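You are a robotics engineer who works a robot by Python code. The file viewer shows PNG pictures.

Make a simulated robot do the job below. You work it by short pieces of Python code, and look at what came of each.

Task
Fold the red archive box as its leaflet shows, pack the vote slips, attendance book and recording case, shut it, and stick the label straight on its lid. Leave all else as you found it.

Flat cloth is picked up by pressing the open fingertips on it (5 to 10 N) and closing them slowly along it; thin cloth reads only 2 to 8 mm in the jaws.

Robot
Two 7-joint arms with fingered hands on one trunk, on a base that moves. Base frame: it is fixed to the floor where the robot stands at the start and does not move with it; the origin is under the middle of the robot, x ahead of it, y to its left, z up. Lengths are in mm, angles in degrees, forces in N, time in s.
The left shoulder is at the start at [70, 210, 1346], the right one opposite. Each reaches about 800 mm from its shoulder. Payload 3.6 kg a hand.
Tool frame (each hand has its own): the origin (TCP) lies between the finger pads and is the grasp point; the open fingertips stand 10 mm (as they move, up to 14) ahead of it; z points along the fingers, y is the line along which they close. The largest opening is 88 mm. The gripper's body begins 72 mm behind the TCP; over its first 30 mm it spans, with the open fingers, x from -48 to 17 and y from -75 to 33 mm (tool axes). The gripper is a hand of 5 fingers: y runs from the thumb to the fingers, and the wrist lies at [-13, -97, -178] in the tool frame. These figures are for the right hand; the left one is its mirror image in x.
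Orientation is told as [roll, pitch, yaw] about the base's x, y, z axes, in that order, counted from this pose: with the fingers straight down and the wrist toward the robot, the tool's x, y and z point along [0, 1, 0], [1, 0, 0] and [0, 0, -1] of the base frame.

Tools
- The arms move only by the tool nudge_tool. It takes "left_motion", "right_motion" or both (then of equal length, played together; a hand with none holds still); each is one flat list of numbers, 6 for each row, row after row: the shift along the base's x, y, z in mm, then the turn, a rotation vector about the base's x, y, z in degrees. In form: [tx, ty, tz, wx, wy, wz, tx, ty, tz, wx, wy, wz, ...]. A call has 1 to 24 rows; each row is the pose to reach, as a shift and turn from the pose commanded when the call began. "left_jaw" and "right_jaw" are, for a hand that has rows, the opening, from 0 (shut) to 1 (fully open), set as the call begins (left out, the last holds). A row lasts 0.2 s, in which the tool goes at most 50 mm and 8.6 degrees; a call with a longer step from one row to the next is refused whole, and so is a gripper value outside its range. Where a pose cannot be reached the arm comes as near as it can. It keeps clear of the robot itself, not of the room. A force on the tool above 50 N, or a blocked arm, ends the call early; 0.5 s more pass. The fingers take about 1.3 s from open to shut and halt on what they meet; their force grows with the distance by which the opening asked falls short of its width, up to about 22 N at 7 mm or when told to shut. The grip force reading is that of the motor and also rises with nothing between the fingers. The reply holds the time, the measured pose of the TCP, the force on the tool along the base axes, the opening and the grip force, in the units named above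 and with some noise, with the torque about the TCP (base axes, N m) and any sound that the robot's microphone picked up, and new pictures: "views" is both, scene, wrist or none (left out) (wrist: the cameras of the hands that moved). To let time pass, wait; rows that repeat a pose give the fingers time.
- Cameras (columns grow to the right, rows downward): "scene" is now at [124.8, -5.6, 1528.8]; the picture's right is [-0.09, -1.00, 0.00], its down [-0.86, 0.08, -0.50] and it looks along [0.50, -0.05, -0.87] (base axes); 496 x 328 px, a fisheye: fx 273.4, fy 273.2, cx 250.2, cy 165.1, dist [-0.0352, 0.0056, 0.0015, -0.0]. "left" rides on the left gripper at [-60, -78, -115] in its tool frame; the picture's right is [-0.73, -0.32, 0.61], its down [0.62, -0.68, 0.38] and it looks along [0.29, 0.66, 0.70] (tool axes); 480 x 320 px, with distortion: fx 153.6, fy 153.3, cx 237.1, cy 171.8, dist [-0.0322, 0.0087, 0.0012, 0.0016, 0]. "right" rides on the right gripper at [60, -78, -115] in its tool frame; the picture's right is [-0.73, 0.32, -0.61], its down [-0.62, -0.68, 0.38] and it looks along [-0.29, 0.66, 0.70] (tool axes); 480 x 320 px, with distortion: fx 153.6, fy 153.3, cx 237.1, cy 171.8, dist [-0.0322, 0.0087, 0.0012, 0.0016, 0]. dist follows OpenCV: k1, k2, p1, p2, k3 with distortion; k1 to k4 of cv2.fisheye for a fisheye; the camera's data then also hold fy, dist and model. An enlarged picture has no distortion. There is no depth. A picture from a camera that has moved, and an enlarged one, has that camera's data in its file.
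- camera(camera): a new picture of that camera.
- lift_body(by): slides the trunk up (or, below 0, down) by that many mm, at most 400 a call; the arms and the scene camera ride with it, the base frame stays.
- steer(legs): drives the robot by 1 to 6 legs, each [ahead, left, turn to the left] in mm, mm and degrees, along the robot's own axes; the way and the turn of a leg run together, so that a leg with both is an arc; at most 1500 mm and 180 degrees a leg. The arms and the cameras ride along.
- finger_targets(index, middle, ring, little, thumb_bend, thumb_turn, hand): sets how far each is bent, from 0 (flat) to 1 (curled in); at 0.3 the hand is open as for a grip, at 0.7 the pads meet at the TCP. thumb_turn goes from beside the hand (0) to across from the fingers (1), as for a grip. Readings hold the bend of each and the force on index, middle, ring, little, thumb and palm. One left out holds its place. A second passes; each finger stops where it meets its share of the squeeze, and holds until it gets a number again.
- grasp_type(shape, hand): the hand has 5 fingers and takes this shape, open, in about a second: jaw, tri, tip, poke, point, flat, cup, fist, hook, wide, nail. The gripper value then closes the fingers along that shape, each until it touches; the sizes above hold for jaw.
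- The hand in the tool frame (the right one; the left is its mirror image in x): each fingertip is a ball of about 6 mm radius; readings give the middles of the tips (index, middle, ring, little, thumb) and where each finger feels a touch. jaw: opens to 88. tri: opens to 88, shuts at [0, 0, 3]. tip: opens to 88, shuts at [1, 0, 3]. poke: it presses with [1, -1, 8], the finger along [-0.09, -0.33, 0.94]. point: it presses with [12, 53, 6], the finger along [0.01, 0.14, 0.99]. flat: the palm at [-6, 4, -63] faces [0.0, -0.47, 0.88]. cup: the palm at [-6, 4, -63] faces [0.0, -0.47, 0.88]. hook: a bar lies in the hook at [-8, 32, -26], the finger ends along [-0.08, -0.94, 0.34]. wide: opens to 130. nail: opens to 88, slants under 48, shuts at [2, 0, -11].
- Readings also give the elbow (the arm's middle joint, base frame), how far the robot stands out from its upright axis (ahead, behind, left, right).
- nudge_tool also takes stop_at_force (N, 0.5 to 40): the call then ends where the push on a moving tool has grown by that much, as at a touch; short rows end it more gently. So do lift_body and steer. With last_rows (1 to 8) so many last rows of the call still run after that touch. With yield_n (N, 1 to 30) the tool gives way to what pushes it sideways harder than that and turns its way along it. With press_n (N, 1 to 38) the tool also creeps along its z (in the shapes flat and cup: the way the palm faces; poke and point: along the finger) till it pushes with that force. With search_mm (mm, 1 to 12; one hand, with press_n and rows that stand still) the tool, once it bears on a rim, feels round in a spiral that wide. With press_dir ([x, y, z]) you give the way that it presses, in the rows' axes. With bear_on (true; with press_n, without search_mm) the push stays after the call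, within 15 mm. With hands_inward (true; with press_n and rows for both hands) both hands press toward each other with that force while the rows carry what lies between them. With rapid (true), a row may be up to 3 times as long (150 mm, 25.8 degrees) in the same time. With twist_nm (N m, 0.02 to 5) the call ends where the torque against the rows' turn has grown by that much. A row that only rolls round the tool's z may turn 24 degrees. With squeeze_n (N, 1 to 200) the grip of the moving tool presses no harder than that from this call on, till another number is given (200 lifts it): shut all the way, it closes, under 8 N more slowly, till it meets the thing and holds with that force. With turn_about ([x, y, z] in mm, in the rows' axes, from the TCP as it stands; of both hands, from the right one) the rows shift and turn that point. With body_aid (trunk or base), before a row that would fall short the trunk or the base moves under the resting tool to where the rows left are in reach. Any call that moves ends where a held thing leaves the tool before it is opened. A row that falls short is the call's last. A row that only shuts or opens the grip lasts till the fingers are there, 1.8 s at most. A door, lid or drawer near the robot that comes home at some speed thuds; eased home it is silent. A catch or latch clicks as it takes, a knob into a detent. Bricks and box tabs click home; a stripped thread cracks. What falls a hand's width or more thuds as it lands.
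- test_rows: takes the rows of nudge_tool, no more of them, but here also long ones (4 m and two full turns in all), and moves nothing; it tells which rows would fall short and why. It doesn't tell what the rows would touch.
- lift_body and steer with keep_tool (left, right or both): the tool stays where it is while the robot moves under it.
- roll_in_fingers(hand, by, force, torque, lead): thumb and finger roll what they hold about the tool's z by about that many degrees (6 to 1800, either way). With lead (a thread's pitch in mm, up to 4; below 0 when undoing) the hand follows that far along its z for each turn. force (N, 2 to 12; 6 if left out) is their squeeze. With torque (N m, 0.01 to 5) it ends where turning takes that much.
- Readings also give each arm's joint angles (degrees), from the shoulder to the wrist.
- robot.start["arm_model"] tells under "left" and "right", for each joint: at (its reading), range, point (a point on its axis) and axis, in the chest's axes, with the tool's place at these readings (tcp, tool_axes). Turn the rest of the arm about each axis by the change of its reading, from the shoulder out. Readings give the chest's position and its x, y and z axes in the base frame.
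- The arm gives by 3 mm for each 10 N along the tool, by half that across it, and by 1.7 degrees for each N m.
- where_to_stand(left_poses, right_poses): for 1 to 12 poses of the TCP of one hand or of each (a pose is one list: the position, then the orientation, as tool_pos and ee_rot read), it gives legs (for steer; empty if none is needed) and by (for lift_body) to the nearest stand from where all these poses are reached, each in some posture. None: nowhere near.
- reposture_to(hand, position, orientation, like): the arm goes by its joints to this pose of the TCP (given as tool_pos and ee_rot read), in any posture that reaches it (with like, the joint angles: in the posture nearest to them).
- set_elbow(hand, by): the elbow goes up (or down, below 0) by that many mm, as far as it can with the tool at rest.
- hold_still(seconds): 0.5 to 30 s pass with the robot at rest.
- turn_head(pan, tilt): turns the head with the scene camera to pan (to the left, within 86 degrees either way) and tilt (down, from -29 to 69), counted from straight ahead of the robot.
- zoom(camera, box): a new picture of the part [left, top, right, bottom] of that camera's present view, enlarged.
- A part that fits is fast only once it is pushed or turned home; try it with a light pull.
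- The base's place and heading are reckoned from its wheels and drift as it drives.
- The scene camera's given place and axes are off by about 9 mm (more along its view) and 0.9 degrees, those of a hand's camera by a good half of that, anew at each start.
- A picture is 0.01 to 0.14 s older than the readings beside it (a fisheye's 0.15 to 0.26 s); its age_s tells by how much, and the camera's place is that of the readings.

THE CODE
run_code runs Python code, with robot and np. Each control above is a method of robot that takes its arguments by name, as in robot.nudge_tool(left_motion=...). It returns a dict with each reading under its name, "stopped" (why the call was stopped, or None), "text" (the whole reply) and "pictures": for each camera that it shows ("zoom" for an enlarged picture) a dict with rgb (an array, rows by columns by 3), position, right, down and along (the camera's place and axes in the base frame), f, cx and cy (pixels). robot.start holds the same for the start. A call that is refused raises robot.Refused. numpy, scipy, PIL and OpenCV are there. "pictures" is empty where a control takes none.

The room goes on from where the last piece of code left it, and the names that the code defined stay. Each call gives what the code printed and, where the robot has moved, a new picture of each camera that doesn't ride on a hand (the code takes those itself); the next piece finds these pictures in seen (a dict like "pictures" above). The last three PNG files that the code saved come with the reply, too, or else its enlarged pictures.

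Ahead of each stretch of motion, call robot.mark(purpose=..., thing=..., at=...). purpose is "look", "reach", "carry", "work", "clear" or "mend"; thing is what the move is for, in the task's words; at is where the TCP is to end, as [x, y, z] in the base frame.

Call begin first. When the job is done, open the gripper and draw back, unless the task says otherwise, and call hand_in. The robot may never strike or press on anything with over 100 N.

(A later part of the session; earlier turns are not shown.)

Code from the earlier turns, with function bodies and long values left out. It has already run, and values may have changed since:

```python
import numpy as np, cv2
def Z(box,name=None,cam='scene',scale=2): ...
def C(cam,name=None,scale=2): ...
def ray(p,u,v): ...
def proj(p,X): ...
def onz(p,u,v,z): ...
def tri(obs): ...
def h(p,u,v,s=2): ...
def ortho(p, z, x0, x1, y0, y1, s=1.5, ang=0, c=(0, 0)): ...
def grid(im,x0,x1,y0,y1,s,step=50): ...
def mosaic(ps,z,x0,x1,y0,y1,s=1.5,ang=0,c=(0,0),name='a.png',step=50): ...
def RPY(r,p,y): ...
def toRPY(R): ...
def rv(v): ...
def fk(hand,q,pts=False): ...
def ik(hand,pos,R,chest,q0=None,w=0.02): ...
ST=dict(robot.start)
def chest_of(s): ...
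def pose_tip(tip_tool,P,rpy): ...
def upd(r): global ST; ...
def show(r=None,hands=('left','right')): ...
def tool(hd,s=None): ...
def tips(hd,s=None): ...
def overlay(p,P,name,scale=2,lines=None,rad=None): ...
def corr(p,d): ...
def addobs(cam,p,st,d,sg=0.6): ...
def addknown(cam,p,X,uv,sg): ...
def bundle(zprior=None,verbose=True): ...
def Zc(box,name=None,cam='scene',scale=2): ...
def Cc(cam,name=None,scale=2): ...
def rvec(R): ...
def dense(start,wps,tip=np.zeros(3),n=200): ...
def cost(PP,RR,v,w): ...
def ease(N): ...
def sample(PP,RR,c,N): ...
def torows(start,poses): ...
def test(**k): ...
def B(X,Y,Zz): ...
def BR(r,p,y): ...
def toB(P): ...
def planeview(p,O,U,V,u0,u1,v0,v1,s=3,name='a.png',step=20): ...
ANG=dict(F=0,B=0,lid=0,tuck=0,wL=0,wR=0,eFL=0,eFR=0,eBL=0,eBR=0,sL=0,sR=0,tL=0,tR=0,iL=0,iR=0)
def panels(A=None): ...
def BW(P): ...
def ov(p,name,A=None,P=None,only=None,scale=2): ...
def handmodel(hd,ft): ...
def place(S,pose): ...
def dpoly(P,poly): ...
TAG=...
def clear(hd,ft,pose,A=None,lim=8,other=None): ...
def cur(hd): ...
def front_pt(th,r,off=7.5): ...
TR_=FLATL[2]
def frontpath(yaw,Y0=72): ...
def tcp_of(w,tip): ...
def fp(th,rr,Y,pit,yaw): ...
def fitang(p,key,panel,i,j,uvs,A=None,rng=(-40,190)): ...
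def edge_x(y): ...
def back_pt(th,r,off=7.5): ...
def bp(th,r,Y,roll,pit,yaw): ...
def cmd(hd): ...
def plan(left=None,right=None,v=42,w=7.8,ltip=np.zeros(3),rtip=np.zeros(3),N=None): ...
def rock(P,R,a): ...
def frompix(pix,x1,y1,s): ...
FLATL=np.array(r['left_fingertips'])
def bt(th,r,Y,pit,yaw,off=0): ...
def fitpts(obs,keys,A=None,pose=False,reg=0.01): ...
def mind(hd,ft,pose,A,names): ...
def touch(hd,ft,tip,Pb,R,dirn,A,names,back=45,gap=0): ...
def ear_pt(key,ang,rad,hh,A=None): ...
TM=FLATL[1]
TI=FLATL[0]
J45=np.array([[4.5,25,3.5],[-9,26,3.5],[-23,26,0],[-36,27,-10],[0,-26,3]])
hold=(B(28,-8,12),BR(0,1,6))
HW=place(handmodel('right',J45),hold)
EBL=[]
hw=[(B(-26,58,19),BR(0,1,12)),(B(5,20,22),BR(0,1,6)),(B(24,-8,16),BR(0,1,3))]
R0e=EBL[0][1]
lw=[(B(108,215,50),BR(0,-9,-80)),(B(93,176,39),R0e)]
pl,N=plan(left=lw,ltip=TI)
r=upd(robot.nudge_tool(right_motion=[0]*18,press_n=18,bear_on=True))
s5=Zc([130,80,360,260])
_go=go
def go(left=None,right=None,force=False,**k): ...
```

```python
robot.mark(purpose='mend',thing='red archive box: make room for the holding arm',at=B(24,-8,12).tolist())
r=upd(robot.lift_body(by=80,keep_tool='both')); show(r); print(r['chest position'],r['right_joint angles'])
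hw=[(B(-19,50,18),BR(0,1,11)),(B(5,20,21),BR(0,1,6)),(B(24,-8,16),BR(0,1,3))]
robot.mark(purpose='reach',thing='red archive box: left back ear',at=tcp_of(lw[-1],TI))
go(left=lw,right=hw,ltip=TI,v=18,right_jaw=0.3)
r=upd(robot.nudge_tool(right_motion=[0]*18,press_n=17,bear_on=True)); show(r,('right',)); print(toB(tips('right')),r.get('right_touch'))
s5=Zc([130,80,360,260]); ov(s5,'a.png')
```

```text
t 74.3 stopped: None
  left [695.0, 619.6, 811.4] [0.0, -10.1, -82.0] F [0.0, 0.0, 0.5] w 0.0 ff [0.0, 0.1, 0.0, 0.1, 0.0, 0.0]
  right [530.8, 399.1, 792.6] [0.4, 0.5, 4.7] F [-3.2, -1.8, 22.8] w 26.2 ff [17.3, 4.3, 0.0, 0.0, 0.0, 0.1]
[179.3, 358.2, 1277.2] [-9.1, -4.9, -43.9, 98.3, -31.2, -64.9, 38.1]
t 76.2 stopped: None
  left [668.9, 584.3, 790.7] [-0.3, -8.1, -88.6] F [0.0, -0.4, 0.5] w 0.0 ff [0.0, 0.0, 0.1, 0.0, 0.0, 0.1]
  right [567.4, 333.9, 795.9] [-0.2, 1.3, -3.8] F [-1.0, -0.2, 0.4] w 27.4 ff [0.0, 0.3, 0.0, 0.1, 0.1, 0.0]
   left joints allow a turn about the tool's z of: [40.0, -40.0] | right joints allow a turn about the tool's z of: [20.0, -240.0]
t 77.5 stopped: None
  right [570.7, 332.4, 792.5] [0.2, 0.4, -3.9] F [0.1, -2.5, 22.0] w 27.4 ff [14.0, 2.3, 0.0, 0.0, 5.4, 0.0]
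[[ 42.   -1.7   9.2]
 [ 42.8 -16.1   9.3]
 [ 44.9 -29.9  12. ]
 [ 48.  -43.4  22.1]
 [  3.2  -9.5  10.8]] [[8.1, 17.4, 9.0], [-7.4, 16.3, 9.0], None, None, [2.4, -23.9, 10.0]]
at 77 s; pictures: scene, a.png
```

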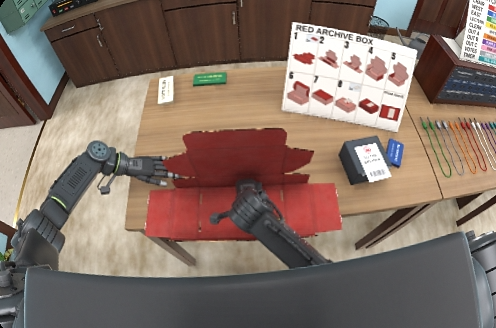

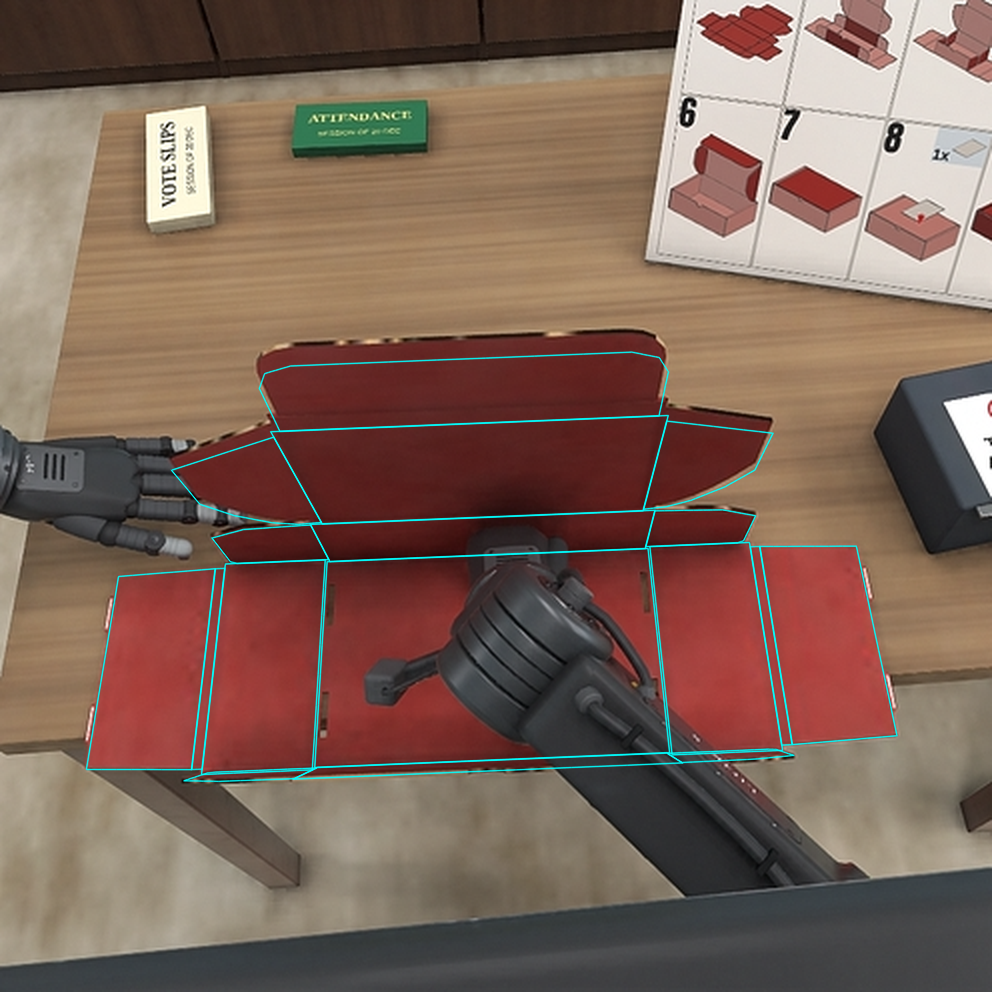

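```python
ANG.update(B=91)
robot.mark(purpose='work',thing='red archive box: fold the left back ear in',at=tcp_of(EBL[-1],TI))
r=go(left=EBL[1:],ltip=TI,v=15,w=4); print(r.get('left_touch'))
s5=Zc([140,130,290,260]); ov(s5,'a.png',{'eBL':125})
# retreat and wing push
WG=[(B(2,130,42),BR(0,-8,-55)),(B(-5,175,75),BR(0,-10,-57)),(B(0,165,150),BR(0,-16,-58))]
for P,R in WG: print(clear('left',FLATL,(P-R@TI,R),{'eBL':85},other=cur('right'),lim=10))
for Bq,lid in((91,2),(78,-4)):
    A={'B':Bq,'lid':lid,'wL':0,'eBL':80}; Pn=panels(A)['wL']; p=(Pn[4]+Pn[5])/2; p[1]=140
    w,t,s=touch('left',FLATL,TI,p,BR(0,-18,-58),(1,0,0),A,['wL','lid'],back=70); print(t,s,toB(w[0]),clear('left',FLATL,(w[0]-w[1]@TI,w[1]),A,other=cur('right'),lim=8))
```

```text
t 80.7 stopped: None
  left [537.1, 501.5, 784.1] [0.2, -8.0, -59.0] F [-0.3, 1.0, 0.2] w 0.0 ff [0.1, 0.9, 0.1, 0.1, 0.0, 0.0]
   left joints allow a turn about the tool's z of: [210.0, -80.0]
[None, [4.6, 93.7, -14.0], None, None, None]
eBL:idx=0 eBL:mid=6 eBL:idxS=8 other:thb-cam=99
other:thb-cam=124
other:idx-cam=108
ring -40.0 [ 29.  140.  164.4] wL:ring=0 wL:lit=7 wL:ringS=4 other:thb-cam=99
ring -39.5 [ 75.6 140.  159.4] wL:ring=0 wL:lit=7 wL:ringS=7 other:thb-cam=123
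at 81 s; pictures: scene, a.png
```

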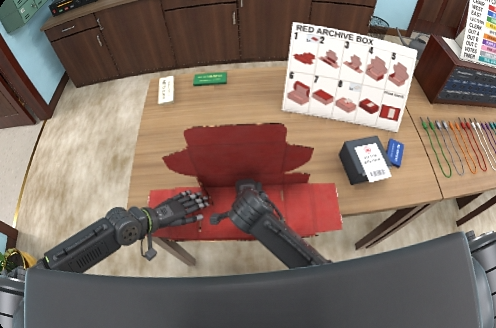

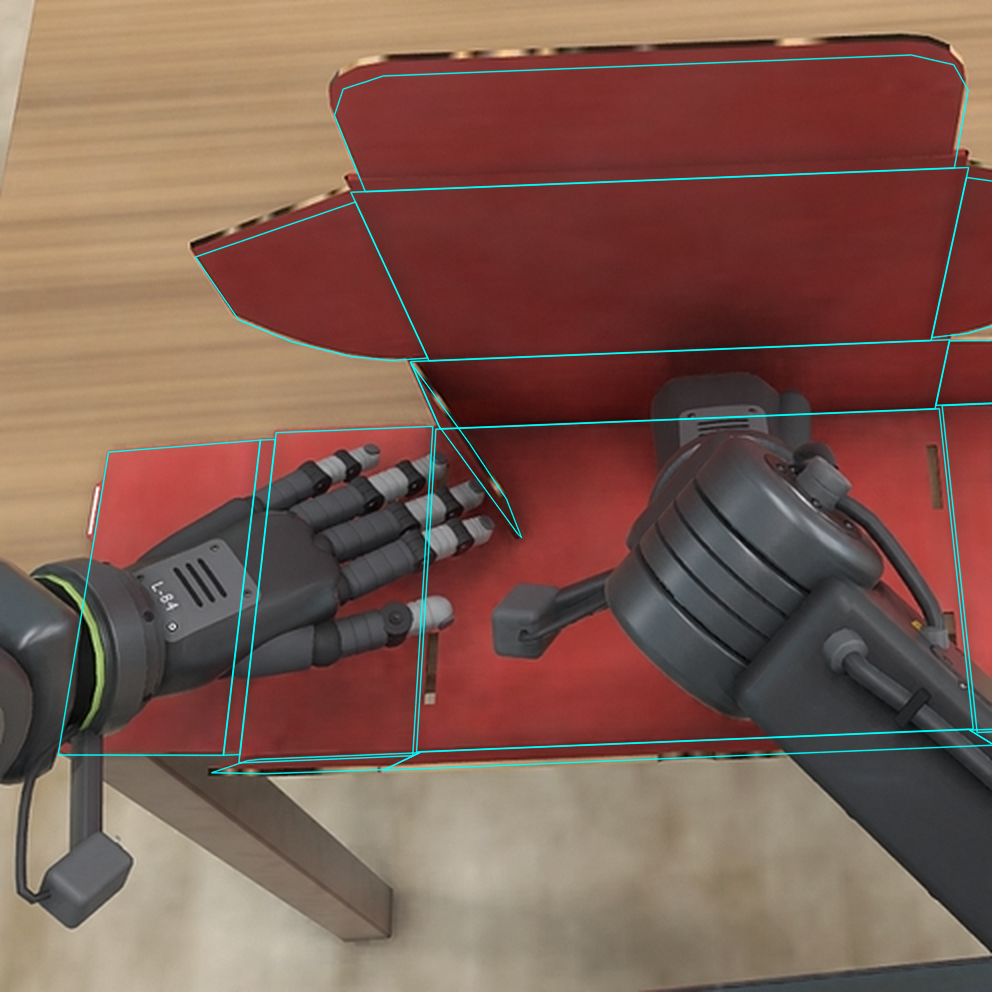

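```python
ANG.update(eBL=85)
WG=[(B(0,135,42),BR(0,-8,-55)),(B(-3,172,80),BR(0,-11,-57)),(B(10,152,150),BR(0,-17,-58)),(B(45,143,163),BR(0,-18,-58)),(B(92,141,157),BR(0,-18,-58))]
robot.mark(purpose='work',thing='red archive box: lean the lid back a little',at=tcp_of(WG[-1],TI))
r=go(left=WG,ltip=TI,v=24,w=4); print(r.get('left_touch'))
def fp(th,rr,Y,pit,yaw):
    x,z=front_pt(th,rr); return (B(x,Y,z),BR(0,pit,yaw))
FW=[]
for th,pit,Y in((60,-12,8),(80,-12,6),(100,-12,4),(118,-12,2),(133,-12,0)):
    x,z=front_pt(th,60,0); t=np.radians(th)
    w,tg,s=touch('left',FLATL,TR_,(x,Y,z),BR(0,pit,-52),(np.sin(t),0,np.cos(t)),{'F':th},['F']); FW.append(w)
    print(th,tg,s,clear('left',FLATL,(w[0]-w[1]@TR_,w[1]),{'F':th},other=cur('right'),lim=6),'||',clear('right',ST['right_fingertips'],tool('right'),{'F':th},lim=6))
TO=[(B(60,165,170),BR(0,-17,-58)),(B(-60,150,150),BR(0,-14,-58)),(B(-135,70,95),BR(0,-12,-56)),(B(-128,20,55),BR(0,-12,-53))]
pl,N=plan(left=TO+FW[:1],ltip=TR_,v=25)
for P,R in pl['left'][1]: print(clear('left',FLATL,(P,R),other=cur('right'),lim=8))
test(left=TO+FW,ltip=TR_)
```

```text
t 84.5 stopped: None
  left [634.5, 541.5, 891.8] [-0.1, -17.7, -64.5] F [-0.6, -0.2, 1.2] w 80.6 ff [0.0, 0.1, 0.4, 0.0, 0.0, 0.1]
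   left joints allow a turn about the tool's z of: [160.0, -10.0]
[None, None, [30.8, 82.9, -16.5], None, None]
60 litS -16.0 F:ring=4 F:lit=0 F:ringS=4 F:litS=0 other:litS-cam=64 || base:idx=0 base:mid=0 base:ring=3 base:thb=0 B:midS=-1 B:ringS=0 B:litS=2 table:idx=2.9
80 lit -12.5 F:ring=3 F:lit=0 F:ringS=6 F:litS=3 other:litS-cam=40 || base:idx=0 base:mid=0 base:ring=3 base:thb=0 B:midS=-1 B:ringS=0 B:litS=2 table:idx=2.9
100 lit -9.5 F:ring=1 F:lit=0 other:litS-cam=22 || base:idx=0 base:mid=0 base:ring=3 base:thb=0 B:midS=-1 B:ringS=0 B:litS=2 table:idx=2.9
118 ring -7.5 F:ring=0 F:lit=1 other:palm-cam=19 || base:idx=0 base:mid=0 base:ring=3 base:thb=0 B:midS=-1 B:ringS=0 B:litS=2 table:idx=2.9
133 ring -6.5 F:mid=5 F:ring=0 F:lit=2 other:ring-thbS=8 || base:idx=0 base:mid=0 base:ring=3 base:thb=0 F:thbS=0 B:midS=-1 B:ringS=0 B:litS=2 table:idx=2.9
wL:idx=5 wL:idxS=-3 other:thb-cam=128
wL:idx=-2 wL:mid=3 wL:idxS=0 wL:midS=-3 other:thb-cam=118
wL:mid=0 wL:ring=-7 wL:midS=3 wL:ringS=-7 other:thb-cam=108
other:thb-cam=97
other:idx-cam=83
other:idx-cam=70
other:idx-cam=63
other:mid-cam=60
other:mid-cam=56
other:mid-cam=53
other:mid-cam=52
other:ring-cam=54
other:ring-cam=55
other:ring-cam=57
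other:litS-cam=57
other:litS-cam=60
other:litS-cam=65
other:litS-cam=64
13 rows: every row is in reach
left fingertips at the last pose, as now bent (base frame): [[477.0, 327.0, 833.0], [499.0, 328.0, 831.0], [509.0, 345.0, 830.0], [515.0, 372.0, 838.0], [438.0, 345.0, 844.0]]
at 85 s; pictures: scene
```

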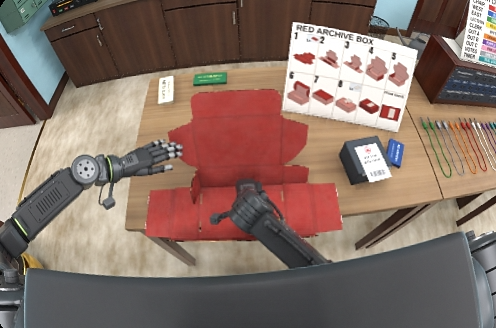

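```python
robot.mark(purpose='reach',thing='red archive box: front wall',at=tcp_of(FW[0],TR_))
go(left=TO+FW[:1],ltip=TR_,v=32,w=5)
s5=Zc([130,80,360,260]); ov(s5,'a.png')
robot.mark(purpose='work',thing='red archive box: overbend the front wall so it stays upright',at=tcp_of(FW[-1],TR_))
r=go(left=FW[1:],ltip=TR_,v=13,w=4,hold=2); show(); print(r.get('left_touch'))
s6=Zc([150,150,330,270]); ov(s6,'b.png',{'F':133})
```

```text
t 87.9 stopped: None
  left [368.6, 409.6, 790.0] [-0.2, -12.3, -58.7] F [-0.4, -1.2, 0.0] w 80.6 ff [0.0, 0.0, 0.1, 0.1, 0.1, 0.1]
   left joints allow a turn about the tool's z of: [60.0, -110.0]
t 90.5 stopped: None
  left [446.8, 400.6, 797.1] [0.5, -12.5, -58.9] F [-3.0, 0.9, 1.3] w 80.6 ff [0.0, 0.1, 0.9, 2.7, 0.0, 0.0]
   left joints allow a turn about the tool's z of: [70.0, -90.0]
t 90.5 stopped: None
  left [446.8, 400.6, 797.1] [0.5, -12.5, -58.9] F [-3.0, 0.9, 1.3] w 80.6 ff [0.0, 0.1, 0.9, 2.7, 0.0, 0.0]
  right [570.2, 334.7, 792.8] [0.2, 0.2, -3.7] F [2.7, 1.0, 17.5] w 25.8 ff [11.2, 3.5, 0.0, 0.0, 2.0, 0.0]
[None, None, [28.1, 80.0, -18.2], [47.9, 65.2, -27.8], None]
at 91 s; pictures: scene, a.png, b.png
```

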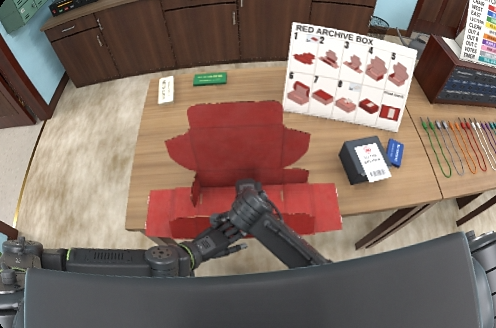

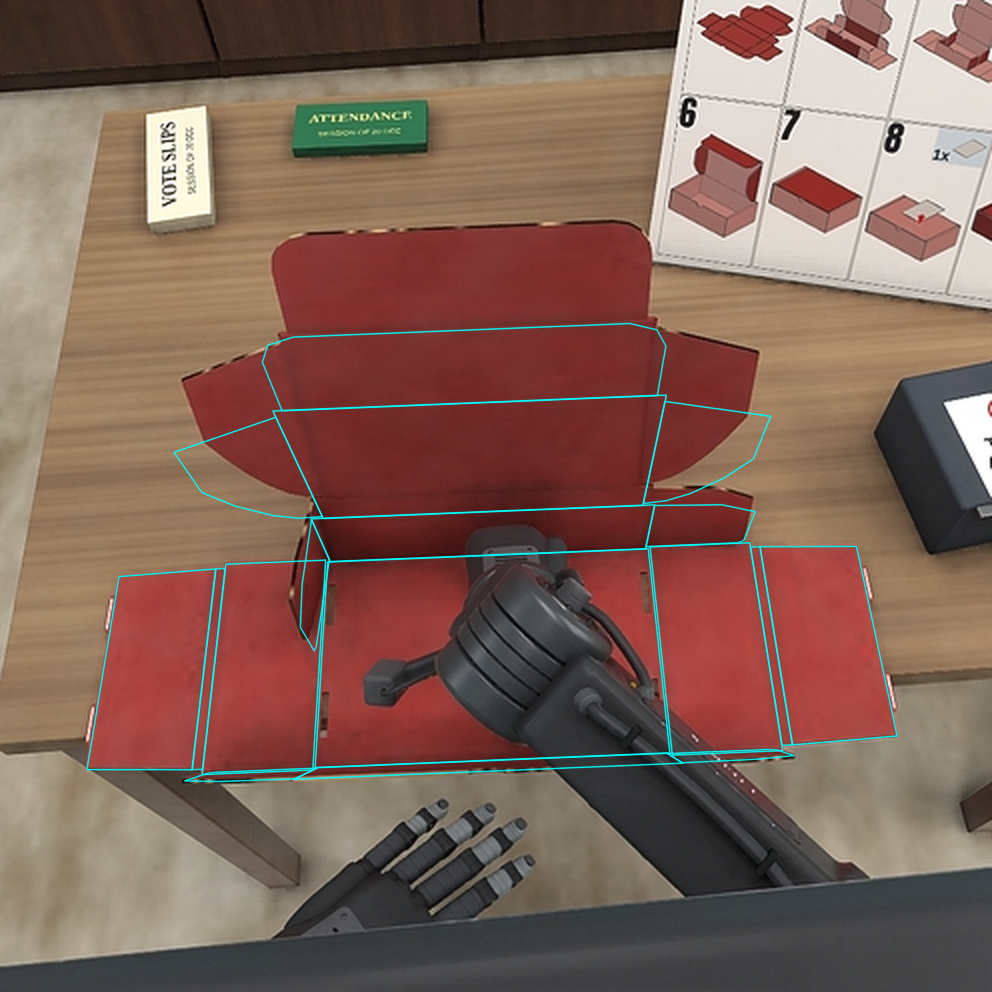

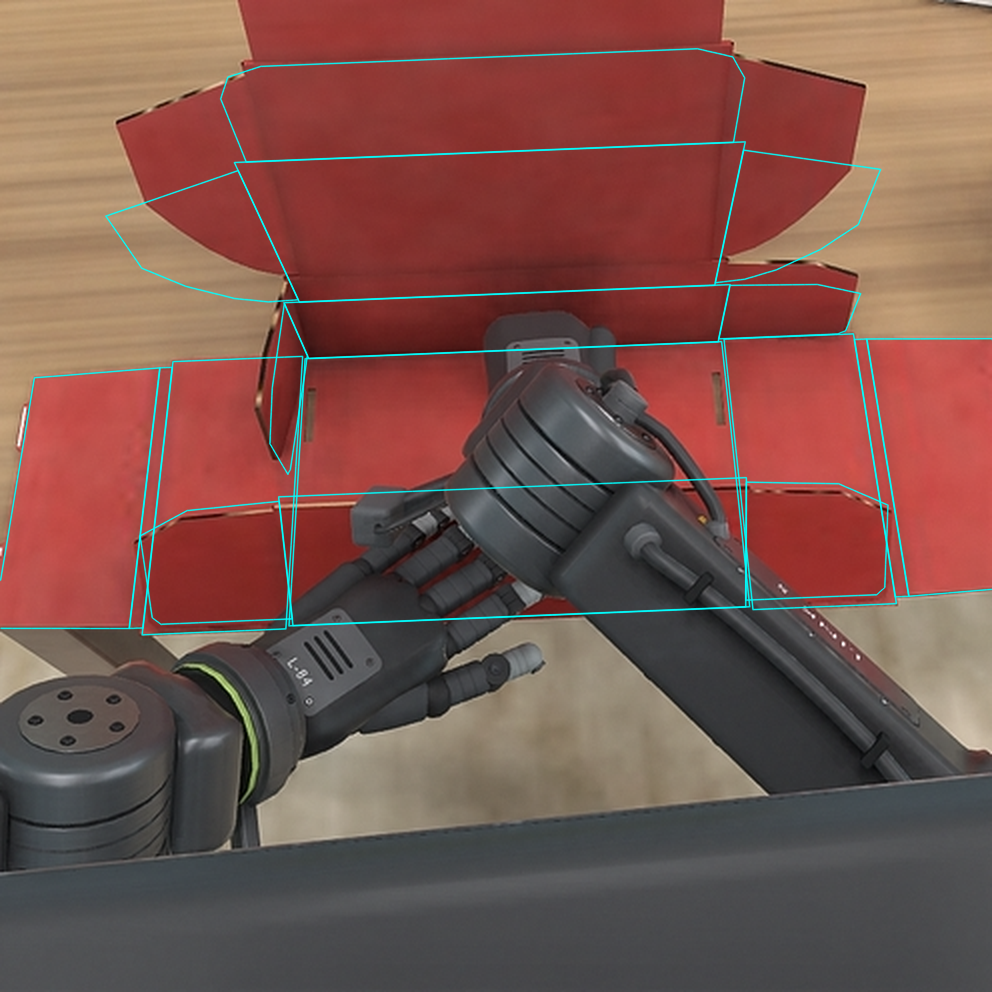

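```python
o5=[(s5,(400,231),'tuck',3,4),(s5,(560,224),'tuck',3,4),(s5,(279,335),'lid',2),(s5,(657,319),'lid',1),(s5,(182,379),'wL',5),(s5,(759,351),'wR',5),(s5,(753,497),'eBR',3),(s5,(291,597),'eBL',3)]
ANG.update(fitpts(o5,['B','lid','wL','wR','tuck','eBL'],{'B':78}))
ANG['F']=88
EFL=[]
for ang,rad,yaw,tipk in((0,50,-50,TR_),(25,50,-55,TR_),(50,50,-63,TM),(75,52,-72,TM),(100,56,-80,TI),(125,56,-86,TI)):
    p,n=ear_pt('eFL',ang,rad,38); A={'eFL':ang}; R=BR(0,-8,yaw)
    w,t,s=touch('left',FLATL,tipk,p,R,n,A,['eFL']); w=(w[0]+R@(TI-tipk),R); EFL.append(w)
    print(ang,t,s,toB(w[0]),clear('left',FLATL,(w[0]-w[1]@TI,w[1]),A,other=cur('right'),lim=6))
def reref(w,a,b): return (w[0]+w[1]@(b-a),w[1])
BK=[reref(FW[3],TR_,TI),reref(FW[2],TR_,TI),(B(-130,10,56),BR(0,-11,-52)),(B(-132,100,46),BR(0,-9,-51)),(EFL[0][0]+B(-8,0,0)-B(0,0,0),EFL[0][1])]
print([toB(w[0]) for w in BK])
robot.mark(purpose='reach',thing='red archive box: left front ear',at=tcp_of(BK[-1],TI))
go(left=BK,ltip=TI,v=22,w=4)
s6=Zc([150,150,330,270]); ov(s6,'b.png')
```

```text
{'B': 77.8, 'lid': 0.6, 'wL': 2.9, 'wR': -0.9, 'tuck': -3.6, 'eBL': 81.9} res [-0.2  0.2  1.7  0.  -1.   0.6  2.1  0.4 -1.5  0.4 -0.8 -0.7 -0.   0.5] 
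0 ring -9.5 [-113.8  142.6   41.2] eFL:ring=0 eFL:lit=0 eFL:ringS=4 eFL:litS=4 other:midS-cam=114
25 ring -10.0 [-94.1 144.7  41.9] eFL:mid=4 eFL:ring=0 eFL:ringS=5 other:idx-cam=110
50 mid -7.5 [-63.8 153.3  43.9] eFL:mid=0 eFL:ring=2 other:idx-cam=111
75 mid -7.5 [-48.8 139.4  44.5] eFL:mid=0 other:idx-cam=101
100 idx -7.5 [-19.8 113.7  41.4] eFL:idx=0 eFL:mid=1 eBL:ring=-7 eBL:ringS=-7 other:idxS-cam=93
125 idx -7.5 [-26.1  90.   41.2] eFL:idx=0 eBL:lit=0 eBL:ringS=3 eBL:litS=-7 other:mid-thbS=71
[array([-82.3, -20.4,  60. ]), array([-102.8,  -18.4,   64.3]), array([-130.,   10.,   56.]), array([-132.,  100.,   46.]), array([-121.8,  142.6,   41.2])]
t 93.3 stopped: None
  left [410.2, 569.4, 789.5] [-0.3, -7.9, -56.8] F [-0.4, 0.5, 0.1] w 80.6 ff [0.1, 0.0, 0.0, 0.0, 0.0, 0.0]
   left joints allow a turn about the tool's z of: [210.0, -130.0]
at 93 s; pictures: scene, b.png
```

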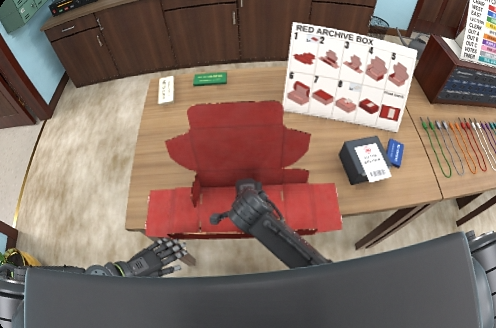

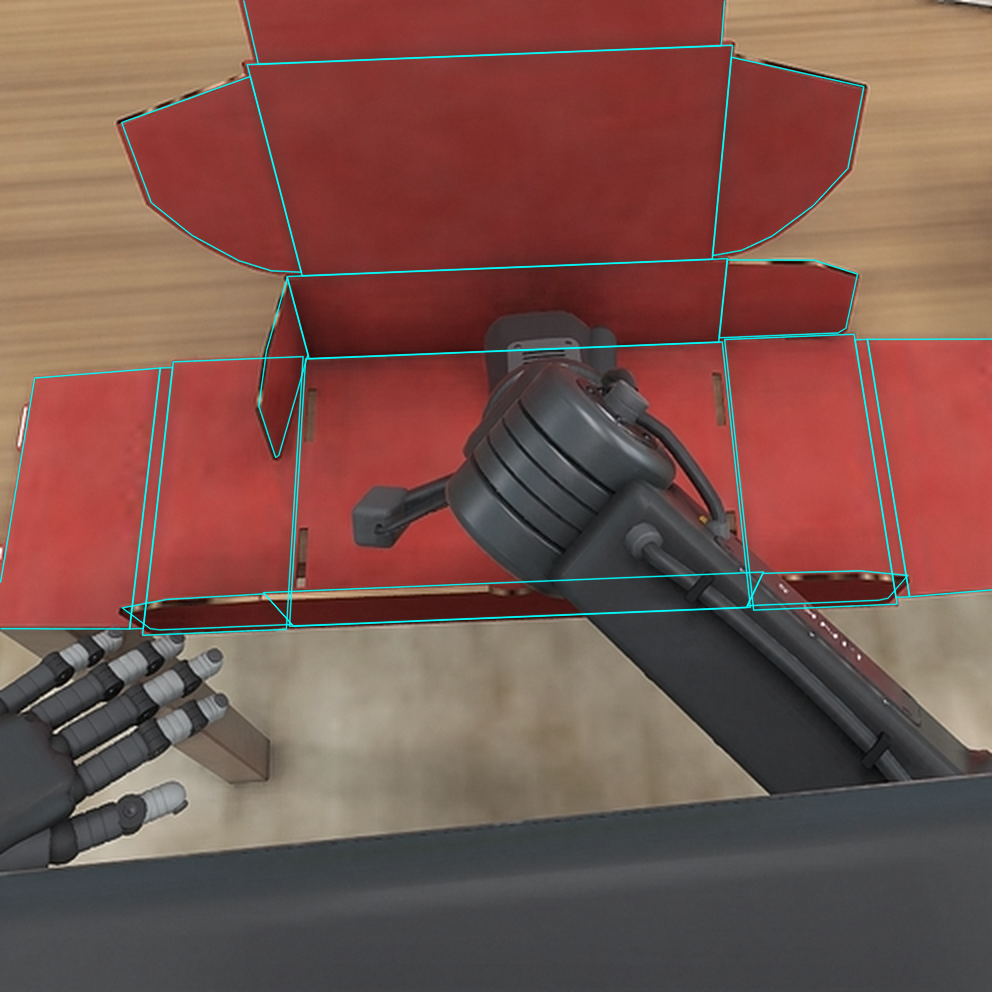

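```python
robot.mark(purpose='work',thing='red archive box: fold the left front ear in',at=tcp_of(EFL[-1],TI))
r=go(left=EFL,ltip=TI,v=15,w=4); print(r.get('left_touch'))
s6=Zc([150,150,330,270]); ov(s6,'a.png',{'eFL':125})
UP=[(B(-28,140,48),BR(0,-8,-84)),(B(-25,165,95),BR(0,-6,-70)),(B(20,140,135),BR(0,-3,-42))]
for P,R in UP: print(clear('left',FLATL,(P-R@TI,R),{'eFL':82},other=cur('right'),lim=10))
robot.mark(purpose='clear',thing='red archive box: left front ear',at=tcp_of(UP[-1],TI))
r=go(left=UP,ltip=TI,v=28,w=7)
r=upd(robot.grasp_type(shape='jaw',hand='left'))
s7=Zc([130,100,350,270]); ov(s7,'b.png',{'eFL':82})
```

```text
t 96.7 stopped: None
  left [542.9, 512.0, 791.9] [0.0, -7.7, -92.7] F [0.0, -0.1, 0.1] w 80.6 ff [0.8, 0.0, 0.5, 0.1, 0.0, 0.0]
   left joints allow a turn about the tool's z of: [190.0, -20.0]
[[-13.7, 85.4, -18.2], None, [33.8, 83.6, -19.9], None, None]
eFL:idx=10 eFL:mid=0 eFL:midS=8 eBL:ring=8 other:idx-cam=103
other:idx-cam=101
other:thb-cam=76
t 99.5 stopped: None
  left [539.4, 544.7, 888.7] [0.1, -3.2, -48.7] F [-0.1, -0.2, 0.3] w 0.1 ff [0.1, 0.0, 0.0, 0.0, 0.0, 0.1]
   left joints allow a turn about the tool's z of: [0.0, -60.0]
at 101 s; pictures: scene, a.png, b.png
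```

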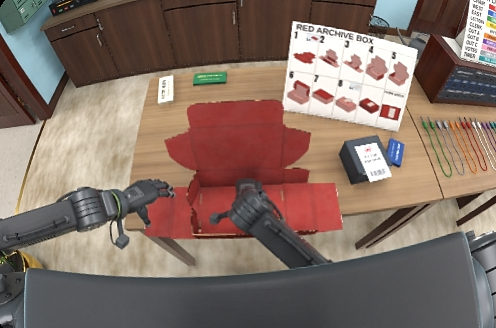

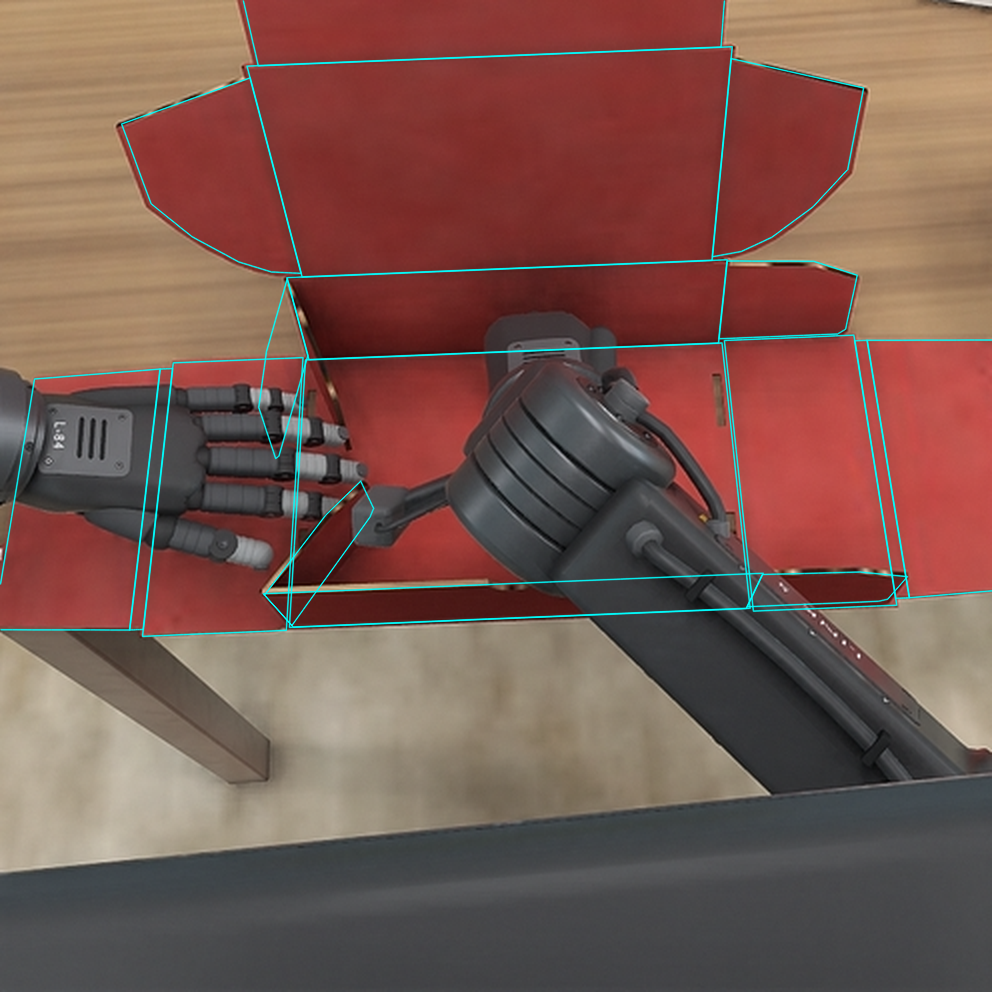

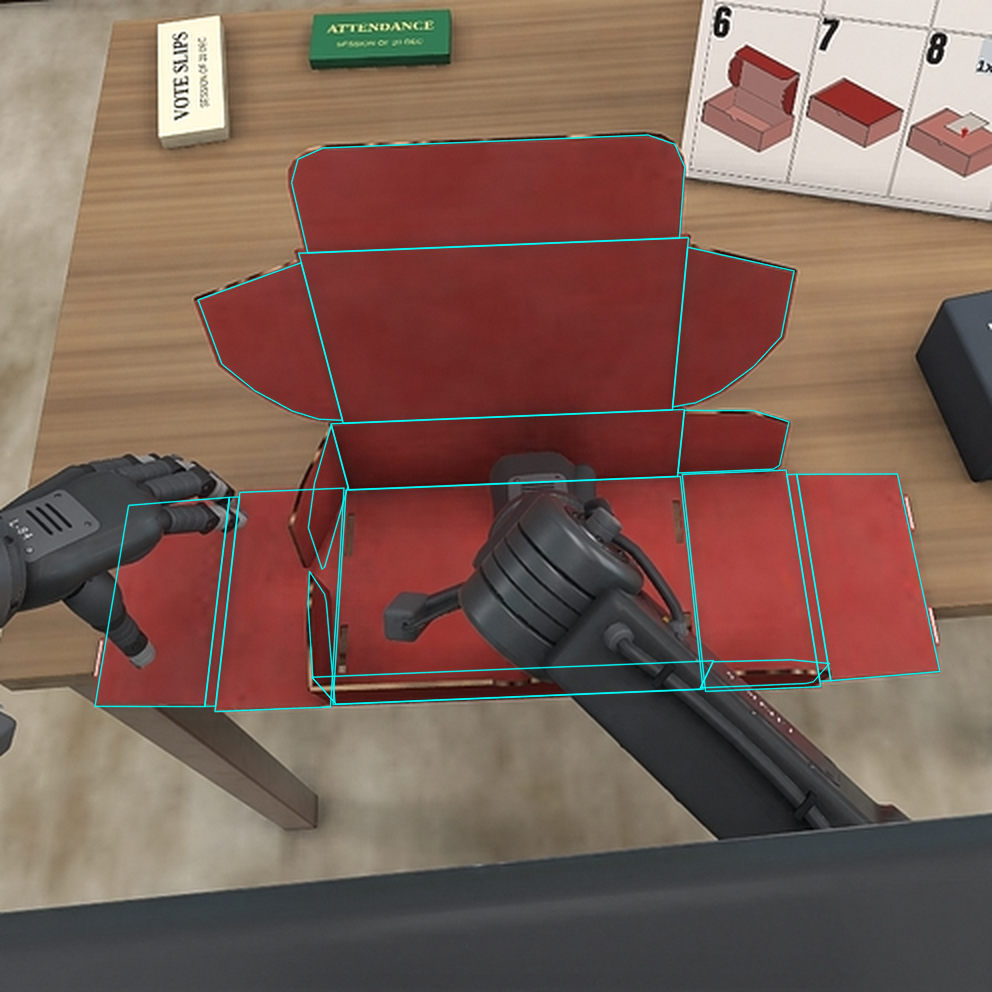

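```python
ANG.update(F=82,eFL=83,eBL=72,B=78)
FLATR=FLATL*[-1,1,1]; TIr,TMr,TRr,TTr=FLATR[0],FLATR[1],FLATR[2],FLATR[4]
JAWR=np.array([[4.9,49.6,1.2],[-9.1,49.4,3.1],[-23.1,50.1,-0.2],[-36.3,47.6,-15.4],[0,-50,1.4]]); JAWL=JAWR*[-1,1,1]
J3R=np.array(ST['right_fingertips']); J3L=J3R*[-1,1,1]
rw=[(B(16,-15,35),BR(0,0,5)),(B(10,-130,60),BR(0,0,30)),(B(45,-245,60),BR(0,0,65)),(B(88,-285,55),BR(0,0,80))]
lw=[(B(-8,165,115),BR(0,-2,-32)),(B(0,90,112),BR(0,0,-15)),(B(8,54,70),BR(0,1,-6)),(B(10,52,17),BR(0,1,-5))]
def chk(lw,rw,fl,fr,A=None,lim=8,**k):
    pl,N=plan(left=lw,right=rw,**k)
    for i in range(N):
        L=pl['left'][1][i] if lw else tool('left'); R=pl['right'][1][i] if rw else tool('right')
        print(i,('L '+clear('left',fl,L,A,lim=lim,other=place(handmodel('right',fr),R))) if lw else '','| R',clear('right',fr,R,A,lim=lim,other=None if lw else cur('left')) if rw else '')
chk(lw,rw,J3L,J3R)
test(left=lw,right=rw)
EBR=[]
for ang,rad,yaw in((0,54,82),(25,54,80),(50,54,75),(75,55,68),(100,62,60),(126,66,52)):
    A={'eBR':ang,'B':86}; p,n=ear_pt('eBR',ang,rad,36,A); pit=0 if ang<40 else -5
    w,t,s=touch('right',FLATR,TIr,p,BR(0,pit,yaw),n,A,['eBR']); EBR.append(w)
    W=place(handmodel('right',FLATR),(w[0]-w[1]@TIr,w[1])); m=(W[:,1]-W[:,3]<25)&(W[:,0]+W[:,3]>540)
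    print(ang,t,s,toB(w[0]),clear('right',FLATR,(w[0]-w[1]@TIr,w[1]),A,other=place(handmodel('left',J3L),lw[-1]),lim=8),'over dispenser',(W[m,2]-W[m,3]).min()-857 if m.any() else '')
```

```text
0 L other:idxS-cam=114 | R 
1 L other:idxS-cam=144 | R 
2 L other:cam-cam=162 | R 
3 L other:cam-cam=185 | R 
4 L other:cam-cam=200 | R 
5 L other:cam-cam=212 | R 
6 L other:cam-cam=222 | R 
7 L other:idxS-idxS=226 | R 
8 L other:cam-palm=234 | R 
9 L other:cam-palm=250 | R 
10 L other:cam-idxS=267 | R 
11 L base:idx=5 base:mid=5 base:ring=8 base:thb=5 table:mid=7.8 other:cam-idxS=277 | R 
12 rows: every row is in reach
left fingertips at the last pose, as now bent (base frame): [[611.0, 379.0, 797.0], [614.0, 392.0, 796.0], [618.0, 406.0, 799.0], [619.0, 420.0, 815.0], [515.0, 402.0, 799.0]]
right fingertips at the last pose, as now bent (base frame): [[602.0, 70.0, 832.0], [616.0, 65.0, 832.0], [629.0, 61.0, 835.0], [642.0, 60.0, 845.0], [596.0, 31.0, 833.0]]
0 idxS -10.5 [  88.  -170.1   36.7] eBR:idx=1 eBR:idxS=0 other:mid-idxS=205 over dispenser 23.879890724224538
25 idx -7.5 [  61.5 -168.2   38.5] eBR:idx=0 eBR:idxS=1 other:mid-idxS=197 over dispenser 25.732036481842556
50 idx -7.5 [  41.  -156.5   40. ] eBR:idx=0 eBR:idxS=4 other:mid-idxS=184 over dispenser 15.037571745091554
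75 idx -7.5 [  26.4 -137.5   41. ] eBR:idx=0 eBR:mid=4 eBR:idxS=6 other:thb-cam=163 over dispenser 65.15938631988934
100 mid -9.0 [  15.  -114.1   41.8] eBR:idx=1 eBR:mid=0 eBR:midS=7 other:thb-cam=135 over dispenser 
126 mid -15.5 [ 15.  -89.7  41.8] eBR:idx=8 eBR:mid=0 eBR:ring=6 other:thb-cam=111 over dispenser
at 101 s; pictures: scene
```

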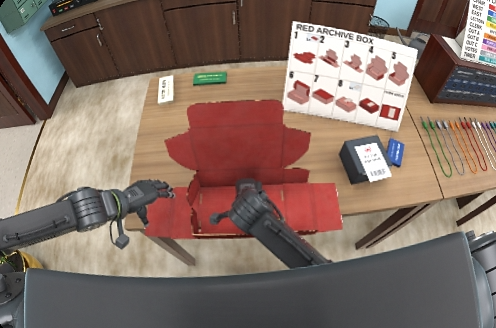

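```python
rw=[(B(16,-15,35),BR(0,0,5)),(B(10,-130,70),BR(0,0,30)),(B(45,-240,98),BR(0,0,65)),(B(90,-288,102),BR(0,0,80))]
robot.mark(purpose='reach',thing='red archive box: left hand holds the base, right goes to the right back ear',at=B(10,52,12).tolist())
go(left=lw,right=rw,left_jaw=0.35,v=34,w=7)
r=upd(robot.nudge_tool(left_motion=[0]*18,press_n=17,bear_on=True)); show(r,('left',)); print(toB(tips('left')))
r=upd(robot.grasp_type(shape='flat',hand='right')); print(r['right_fingertips'],toB(tips('right')))
s7=Zc([150,100,390,270]); ov(s7,'a.png')
R7=Cc('right'); ov(R7,'b.png')
```

```text
t 104.8 stopped: None
  left [562.7, 393.0, 797.8] [0.3, 1.3, -11.8] F [-0.5, -0.5, 0.9] w 31.8 ff [0.0, 0.0, 0.1, 0.0, 0.1, 0.0]
  right [603.3, 44.7, 883.3] [-0.1, 0.2, 73.4] F [0.4, -0.4, -0.3] w 28.3 ff [0.0, 0.1, 0.0, 0.0, 0.0, 0.1]
   left joints allow a turn about the tool's z of: [70.0, -10.0] | right joints allow a turn about the tool's z of: [100.0, -140.0]
t 106.1 stopped: None
  left [564.6, 391.8, 792.3] [-0.3, 0.5, -11.8] F [-0.1, 2.0, 23.4] w 30.9 ff [9.3, 2.9, 0.0, 0.1, 11.3, 0.0]
[[ 31.5  43.4   8.6]
 [ 31.9  57.8   8.8]
 [ 35.8  71.5  12.3]
 [ 38.8  83.7  21.7]
 [-10.1  52.4   9.8]]
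[[10.7, 80.2, -19.3], [-8.5, 84.0, -10.7], [-26.9, 76.1, -15.2], [-45.1, 58.4, -25.6], [38.5, 44.9, -38.8]] [[  92.8 -208.2  122.3]
 [ 112.4 -207.8  113.7]
 [ 129.1 -218.7  118.3]
 [ 144.  -239.2  128.9]
 [  59.3 -238.1  141.8]]
at 107 s; pictures: scene, a.png, b.png
```

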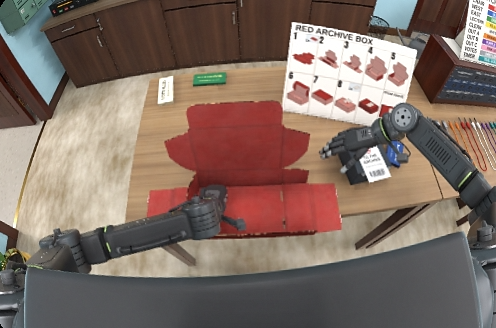

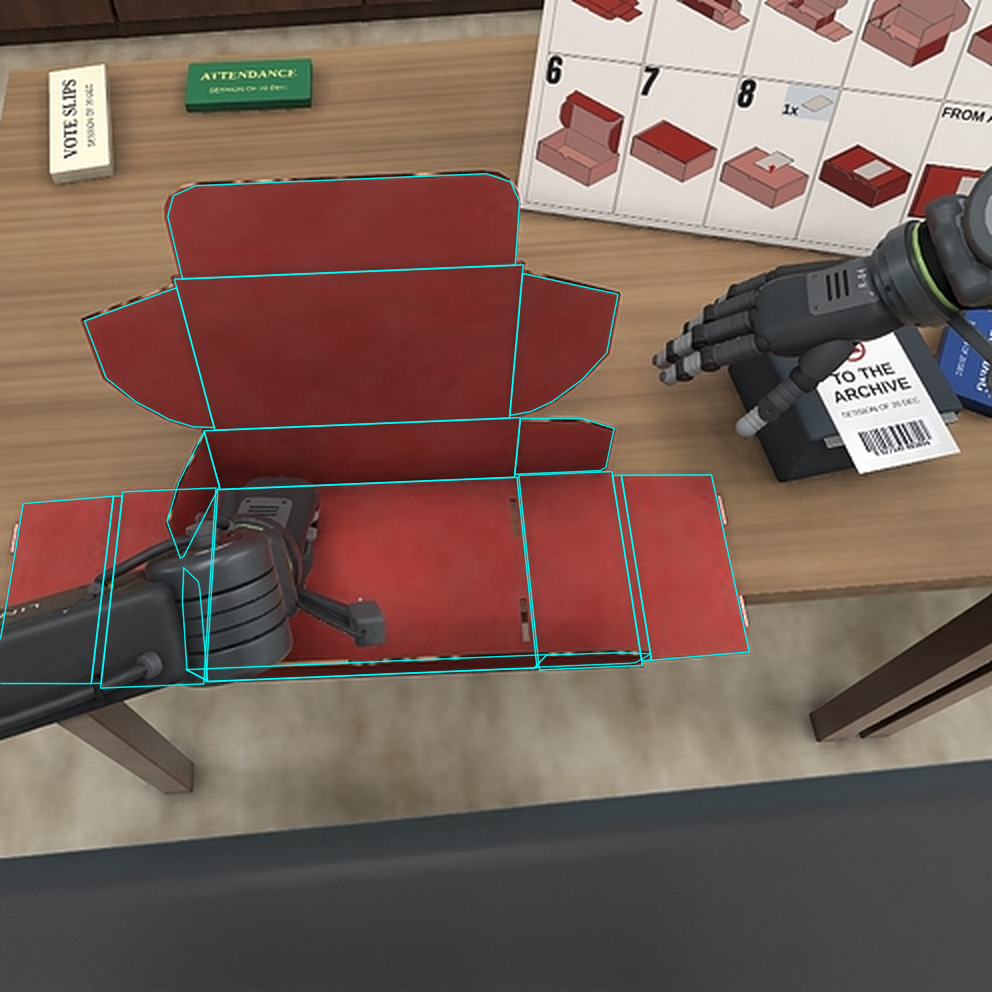

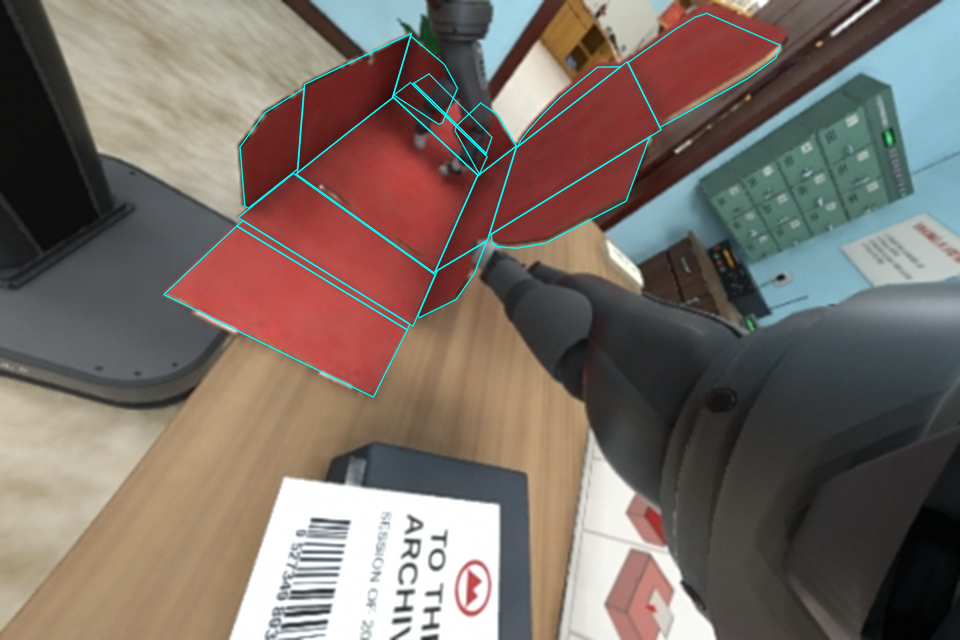

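```python
FLATR=np.array(ST['right_fingertips']); TIr,TMr,TRr,TTr=FLATR[0],FLATR[1],FLATR[2],FLATR[4]
EBR=[]
for ang,rad,yaw in((0,54,82),(25,54,80),(50,54,75),(75,55,68),(100,62,60),(127,66,52)):
    A={'eBR':ang,'B':84 if ang else 78}; p,n=ear_pt('eBR',ang,rad,38,A); pit=0 if ang<60 else -5
    w,t,s=touch('right',FLATR,TIr,p,BR(0,pit,yaw),n,A,['eBR']); EBR.append(w)
    print(ang,t,toB(w[0]),clear('right',FLATR,(w[0]-w[1]@TIr,w[1]),A,other=cur('left'),lim=8))
pre=[(B(101,-204,70),BR(0,0,81)),(B(101,-178,41),BR(0,0,82))]
chk(None,pre,J3L,FLATR,rtip=TIr,v=25)
robot.mark(purpose='reach',thing='red archive box: right back ear',at=tcp_of(pre[-1],TIr))
go(right=pre,rtip=TIr,v=25)
robot.mark(purpose='work',thing='red archive box: fold the right back ear in',at=tcp_of(EBR[-1],TIr))
r=go(right=EBR,rtip=TIr,v=15,w=4); print(r.get('right_touch'))
s7=Zc([150,100,390,270]); ov(s7,'a.png',{'eBR':127})
```

```text
0 idxS [  94.6 -170.1   36.2] eBR:idx=2 eBR:idxS=0 other:idx-idxS=205
25 idx [  63.  -168.2   41. ] eBR:idx=0 eBR:idxS=2 other:idx-idxS=198
50 idx [  42.6 -156.5   43.1] eBR:idx=0 eBR:idxS=5 other:thb-cam=185
75 idx [  28.  -137.5   44.6] eBR:idx=0 eBR:idxS=7 other:thb-cam=160
100 idx [  16.9 -112.6   45.8] eBR:idx=0 eBR:mid=2 other:thb-cam=129
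127 mid [ 19.3 -85.8  45.6] eBR:idx=4 eBR:mid=0 eBR:midS=7 other:thb-cam=103
0  | R other:idx-cam=243
1  | R other:idx-palm=244
2  | R other:idx-idxS=239
3  | R other:idx-idxS=223
4  | R eBR:idx=7 eBR:idxS=7 other:idx-idxS=214
t 109.4 stopped: None
  right [617.1, 75.6, 799.3] [0.0, -0.1, 75.1] F [-0.2, 0.3, -0.1] w 0.1 ff [0.0, 0.0, 0.1, 0.0, 0.0, 0.1]
   right joints allow a turn about the tool's z of: [140.0, -120.0]
t 113.6 stopped: None
  right [508.1, 193.4, 799.0] [-0.2, -5.2, 45.5] F [-1.4, -0.9, 0.6] w 0.1 ff [0.0, 1.1, 0.1, 0.0, 0.1, 0.0]
   right joints allow a turn about the tool's z of: [60.0, -250.0]
[None, [-12.6, 96.8, -17.4], None, None, None]
at 114 s; pictures: scene, a.png
```

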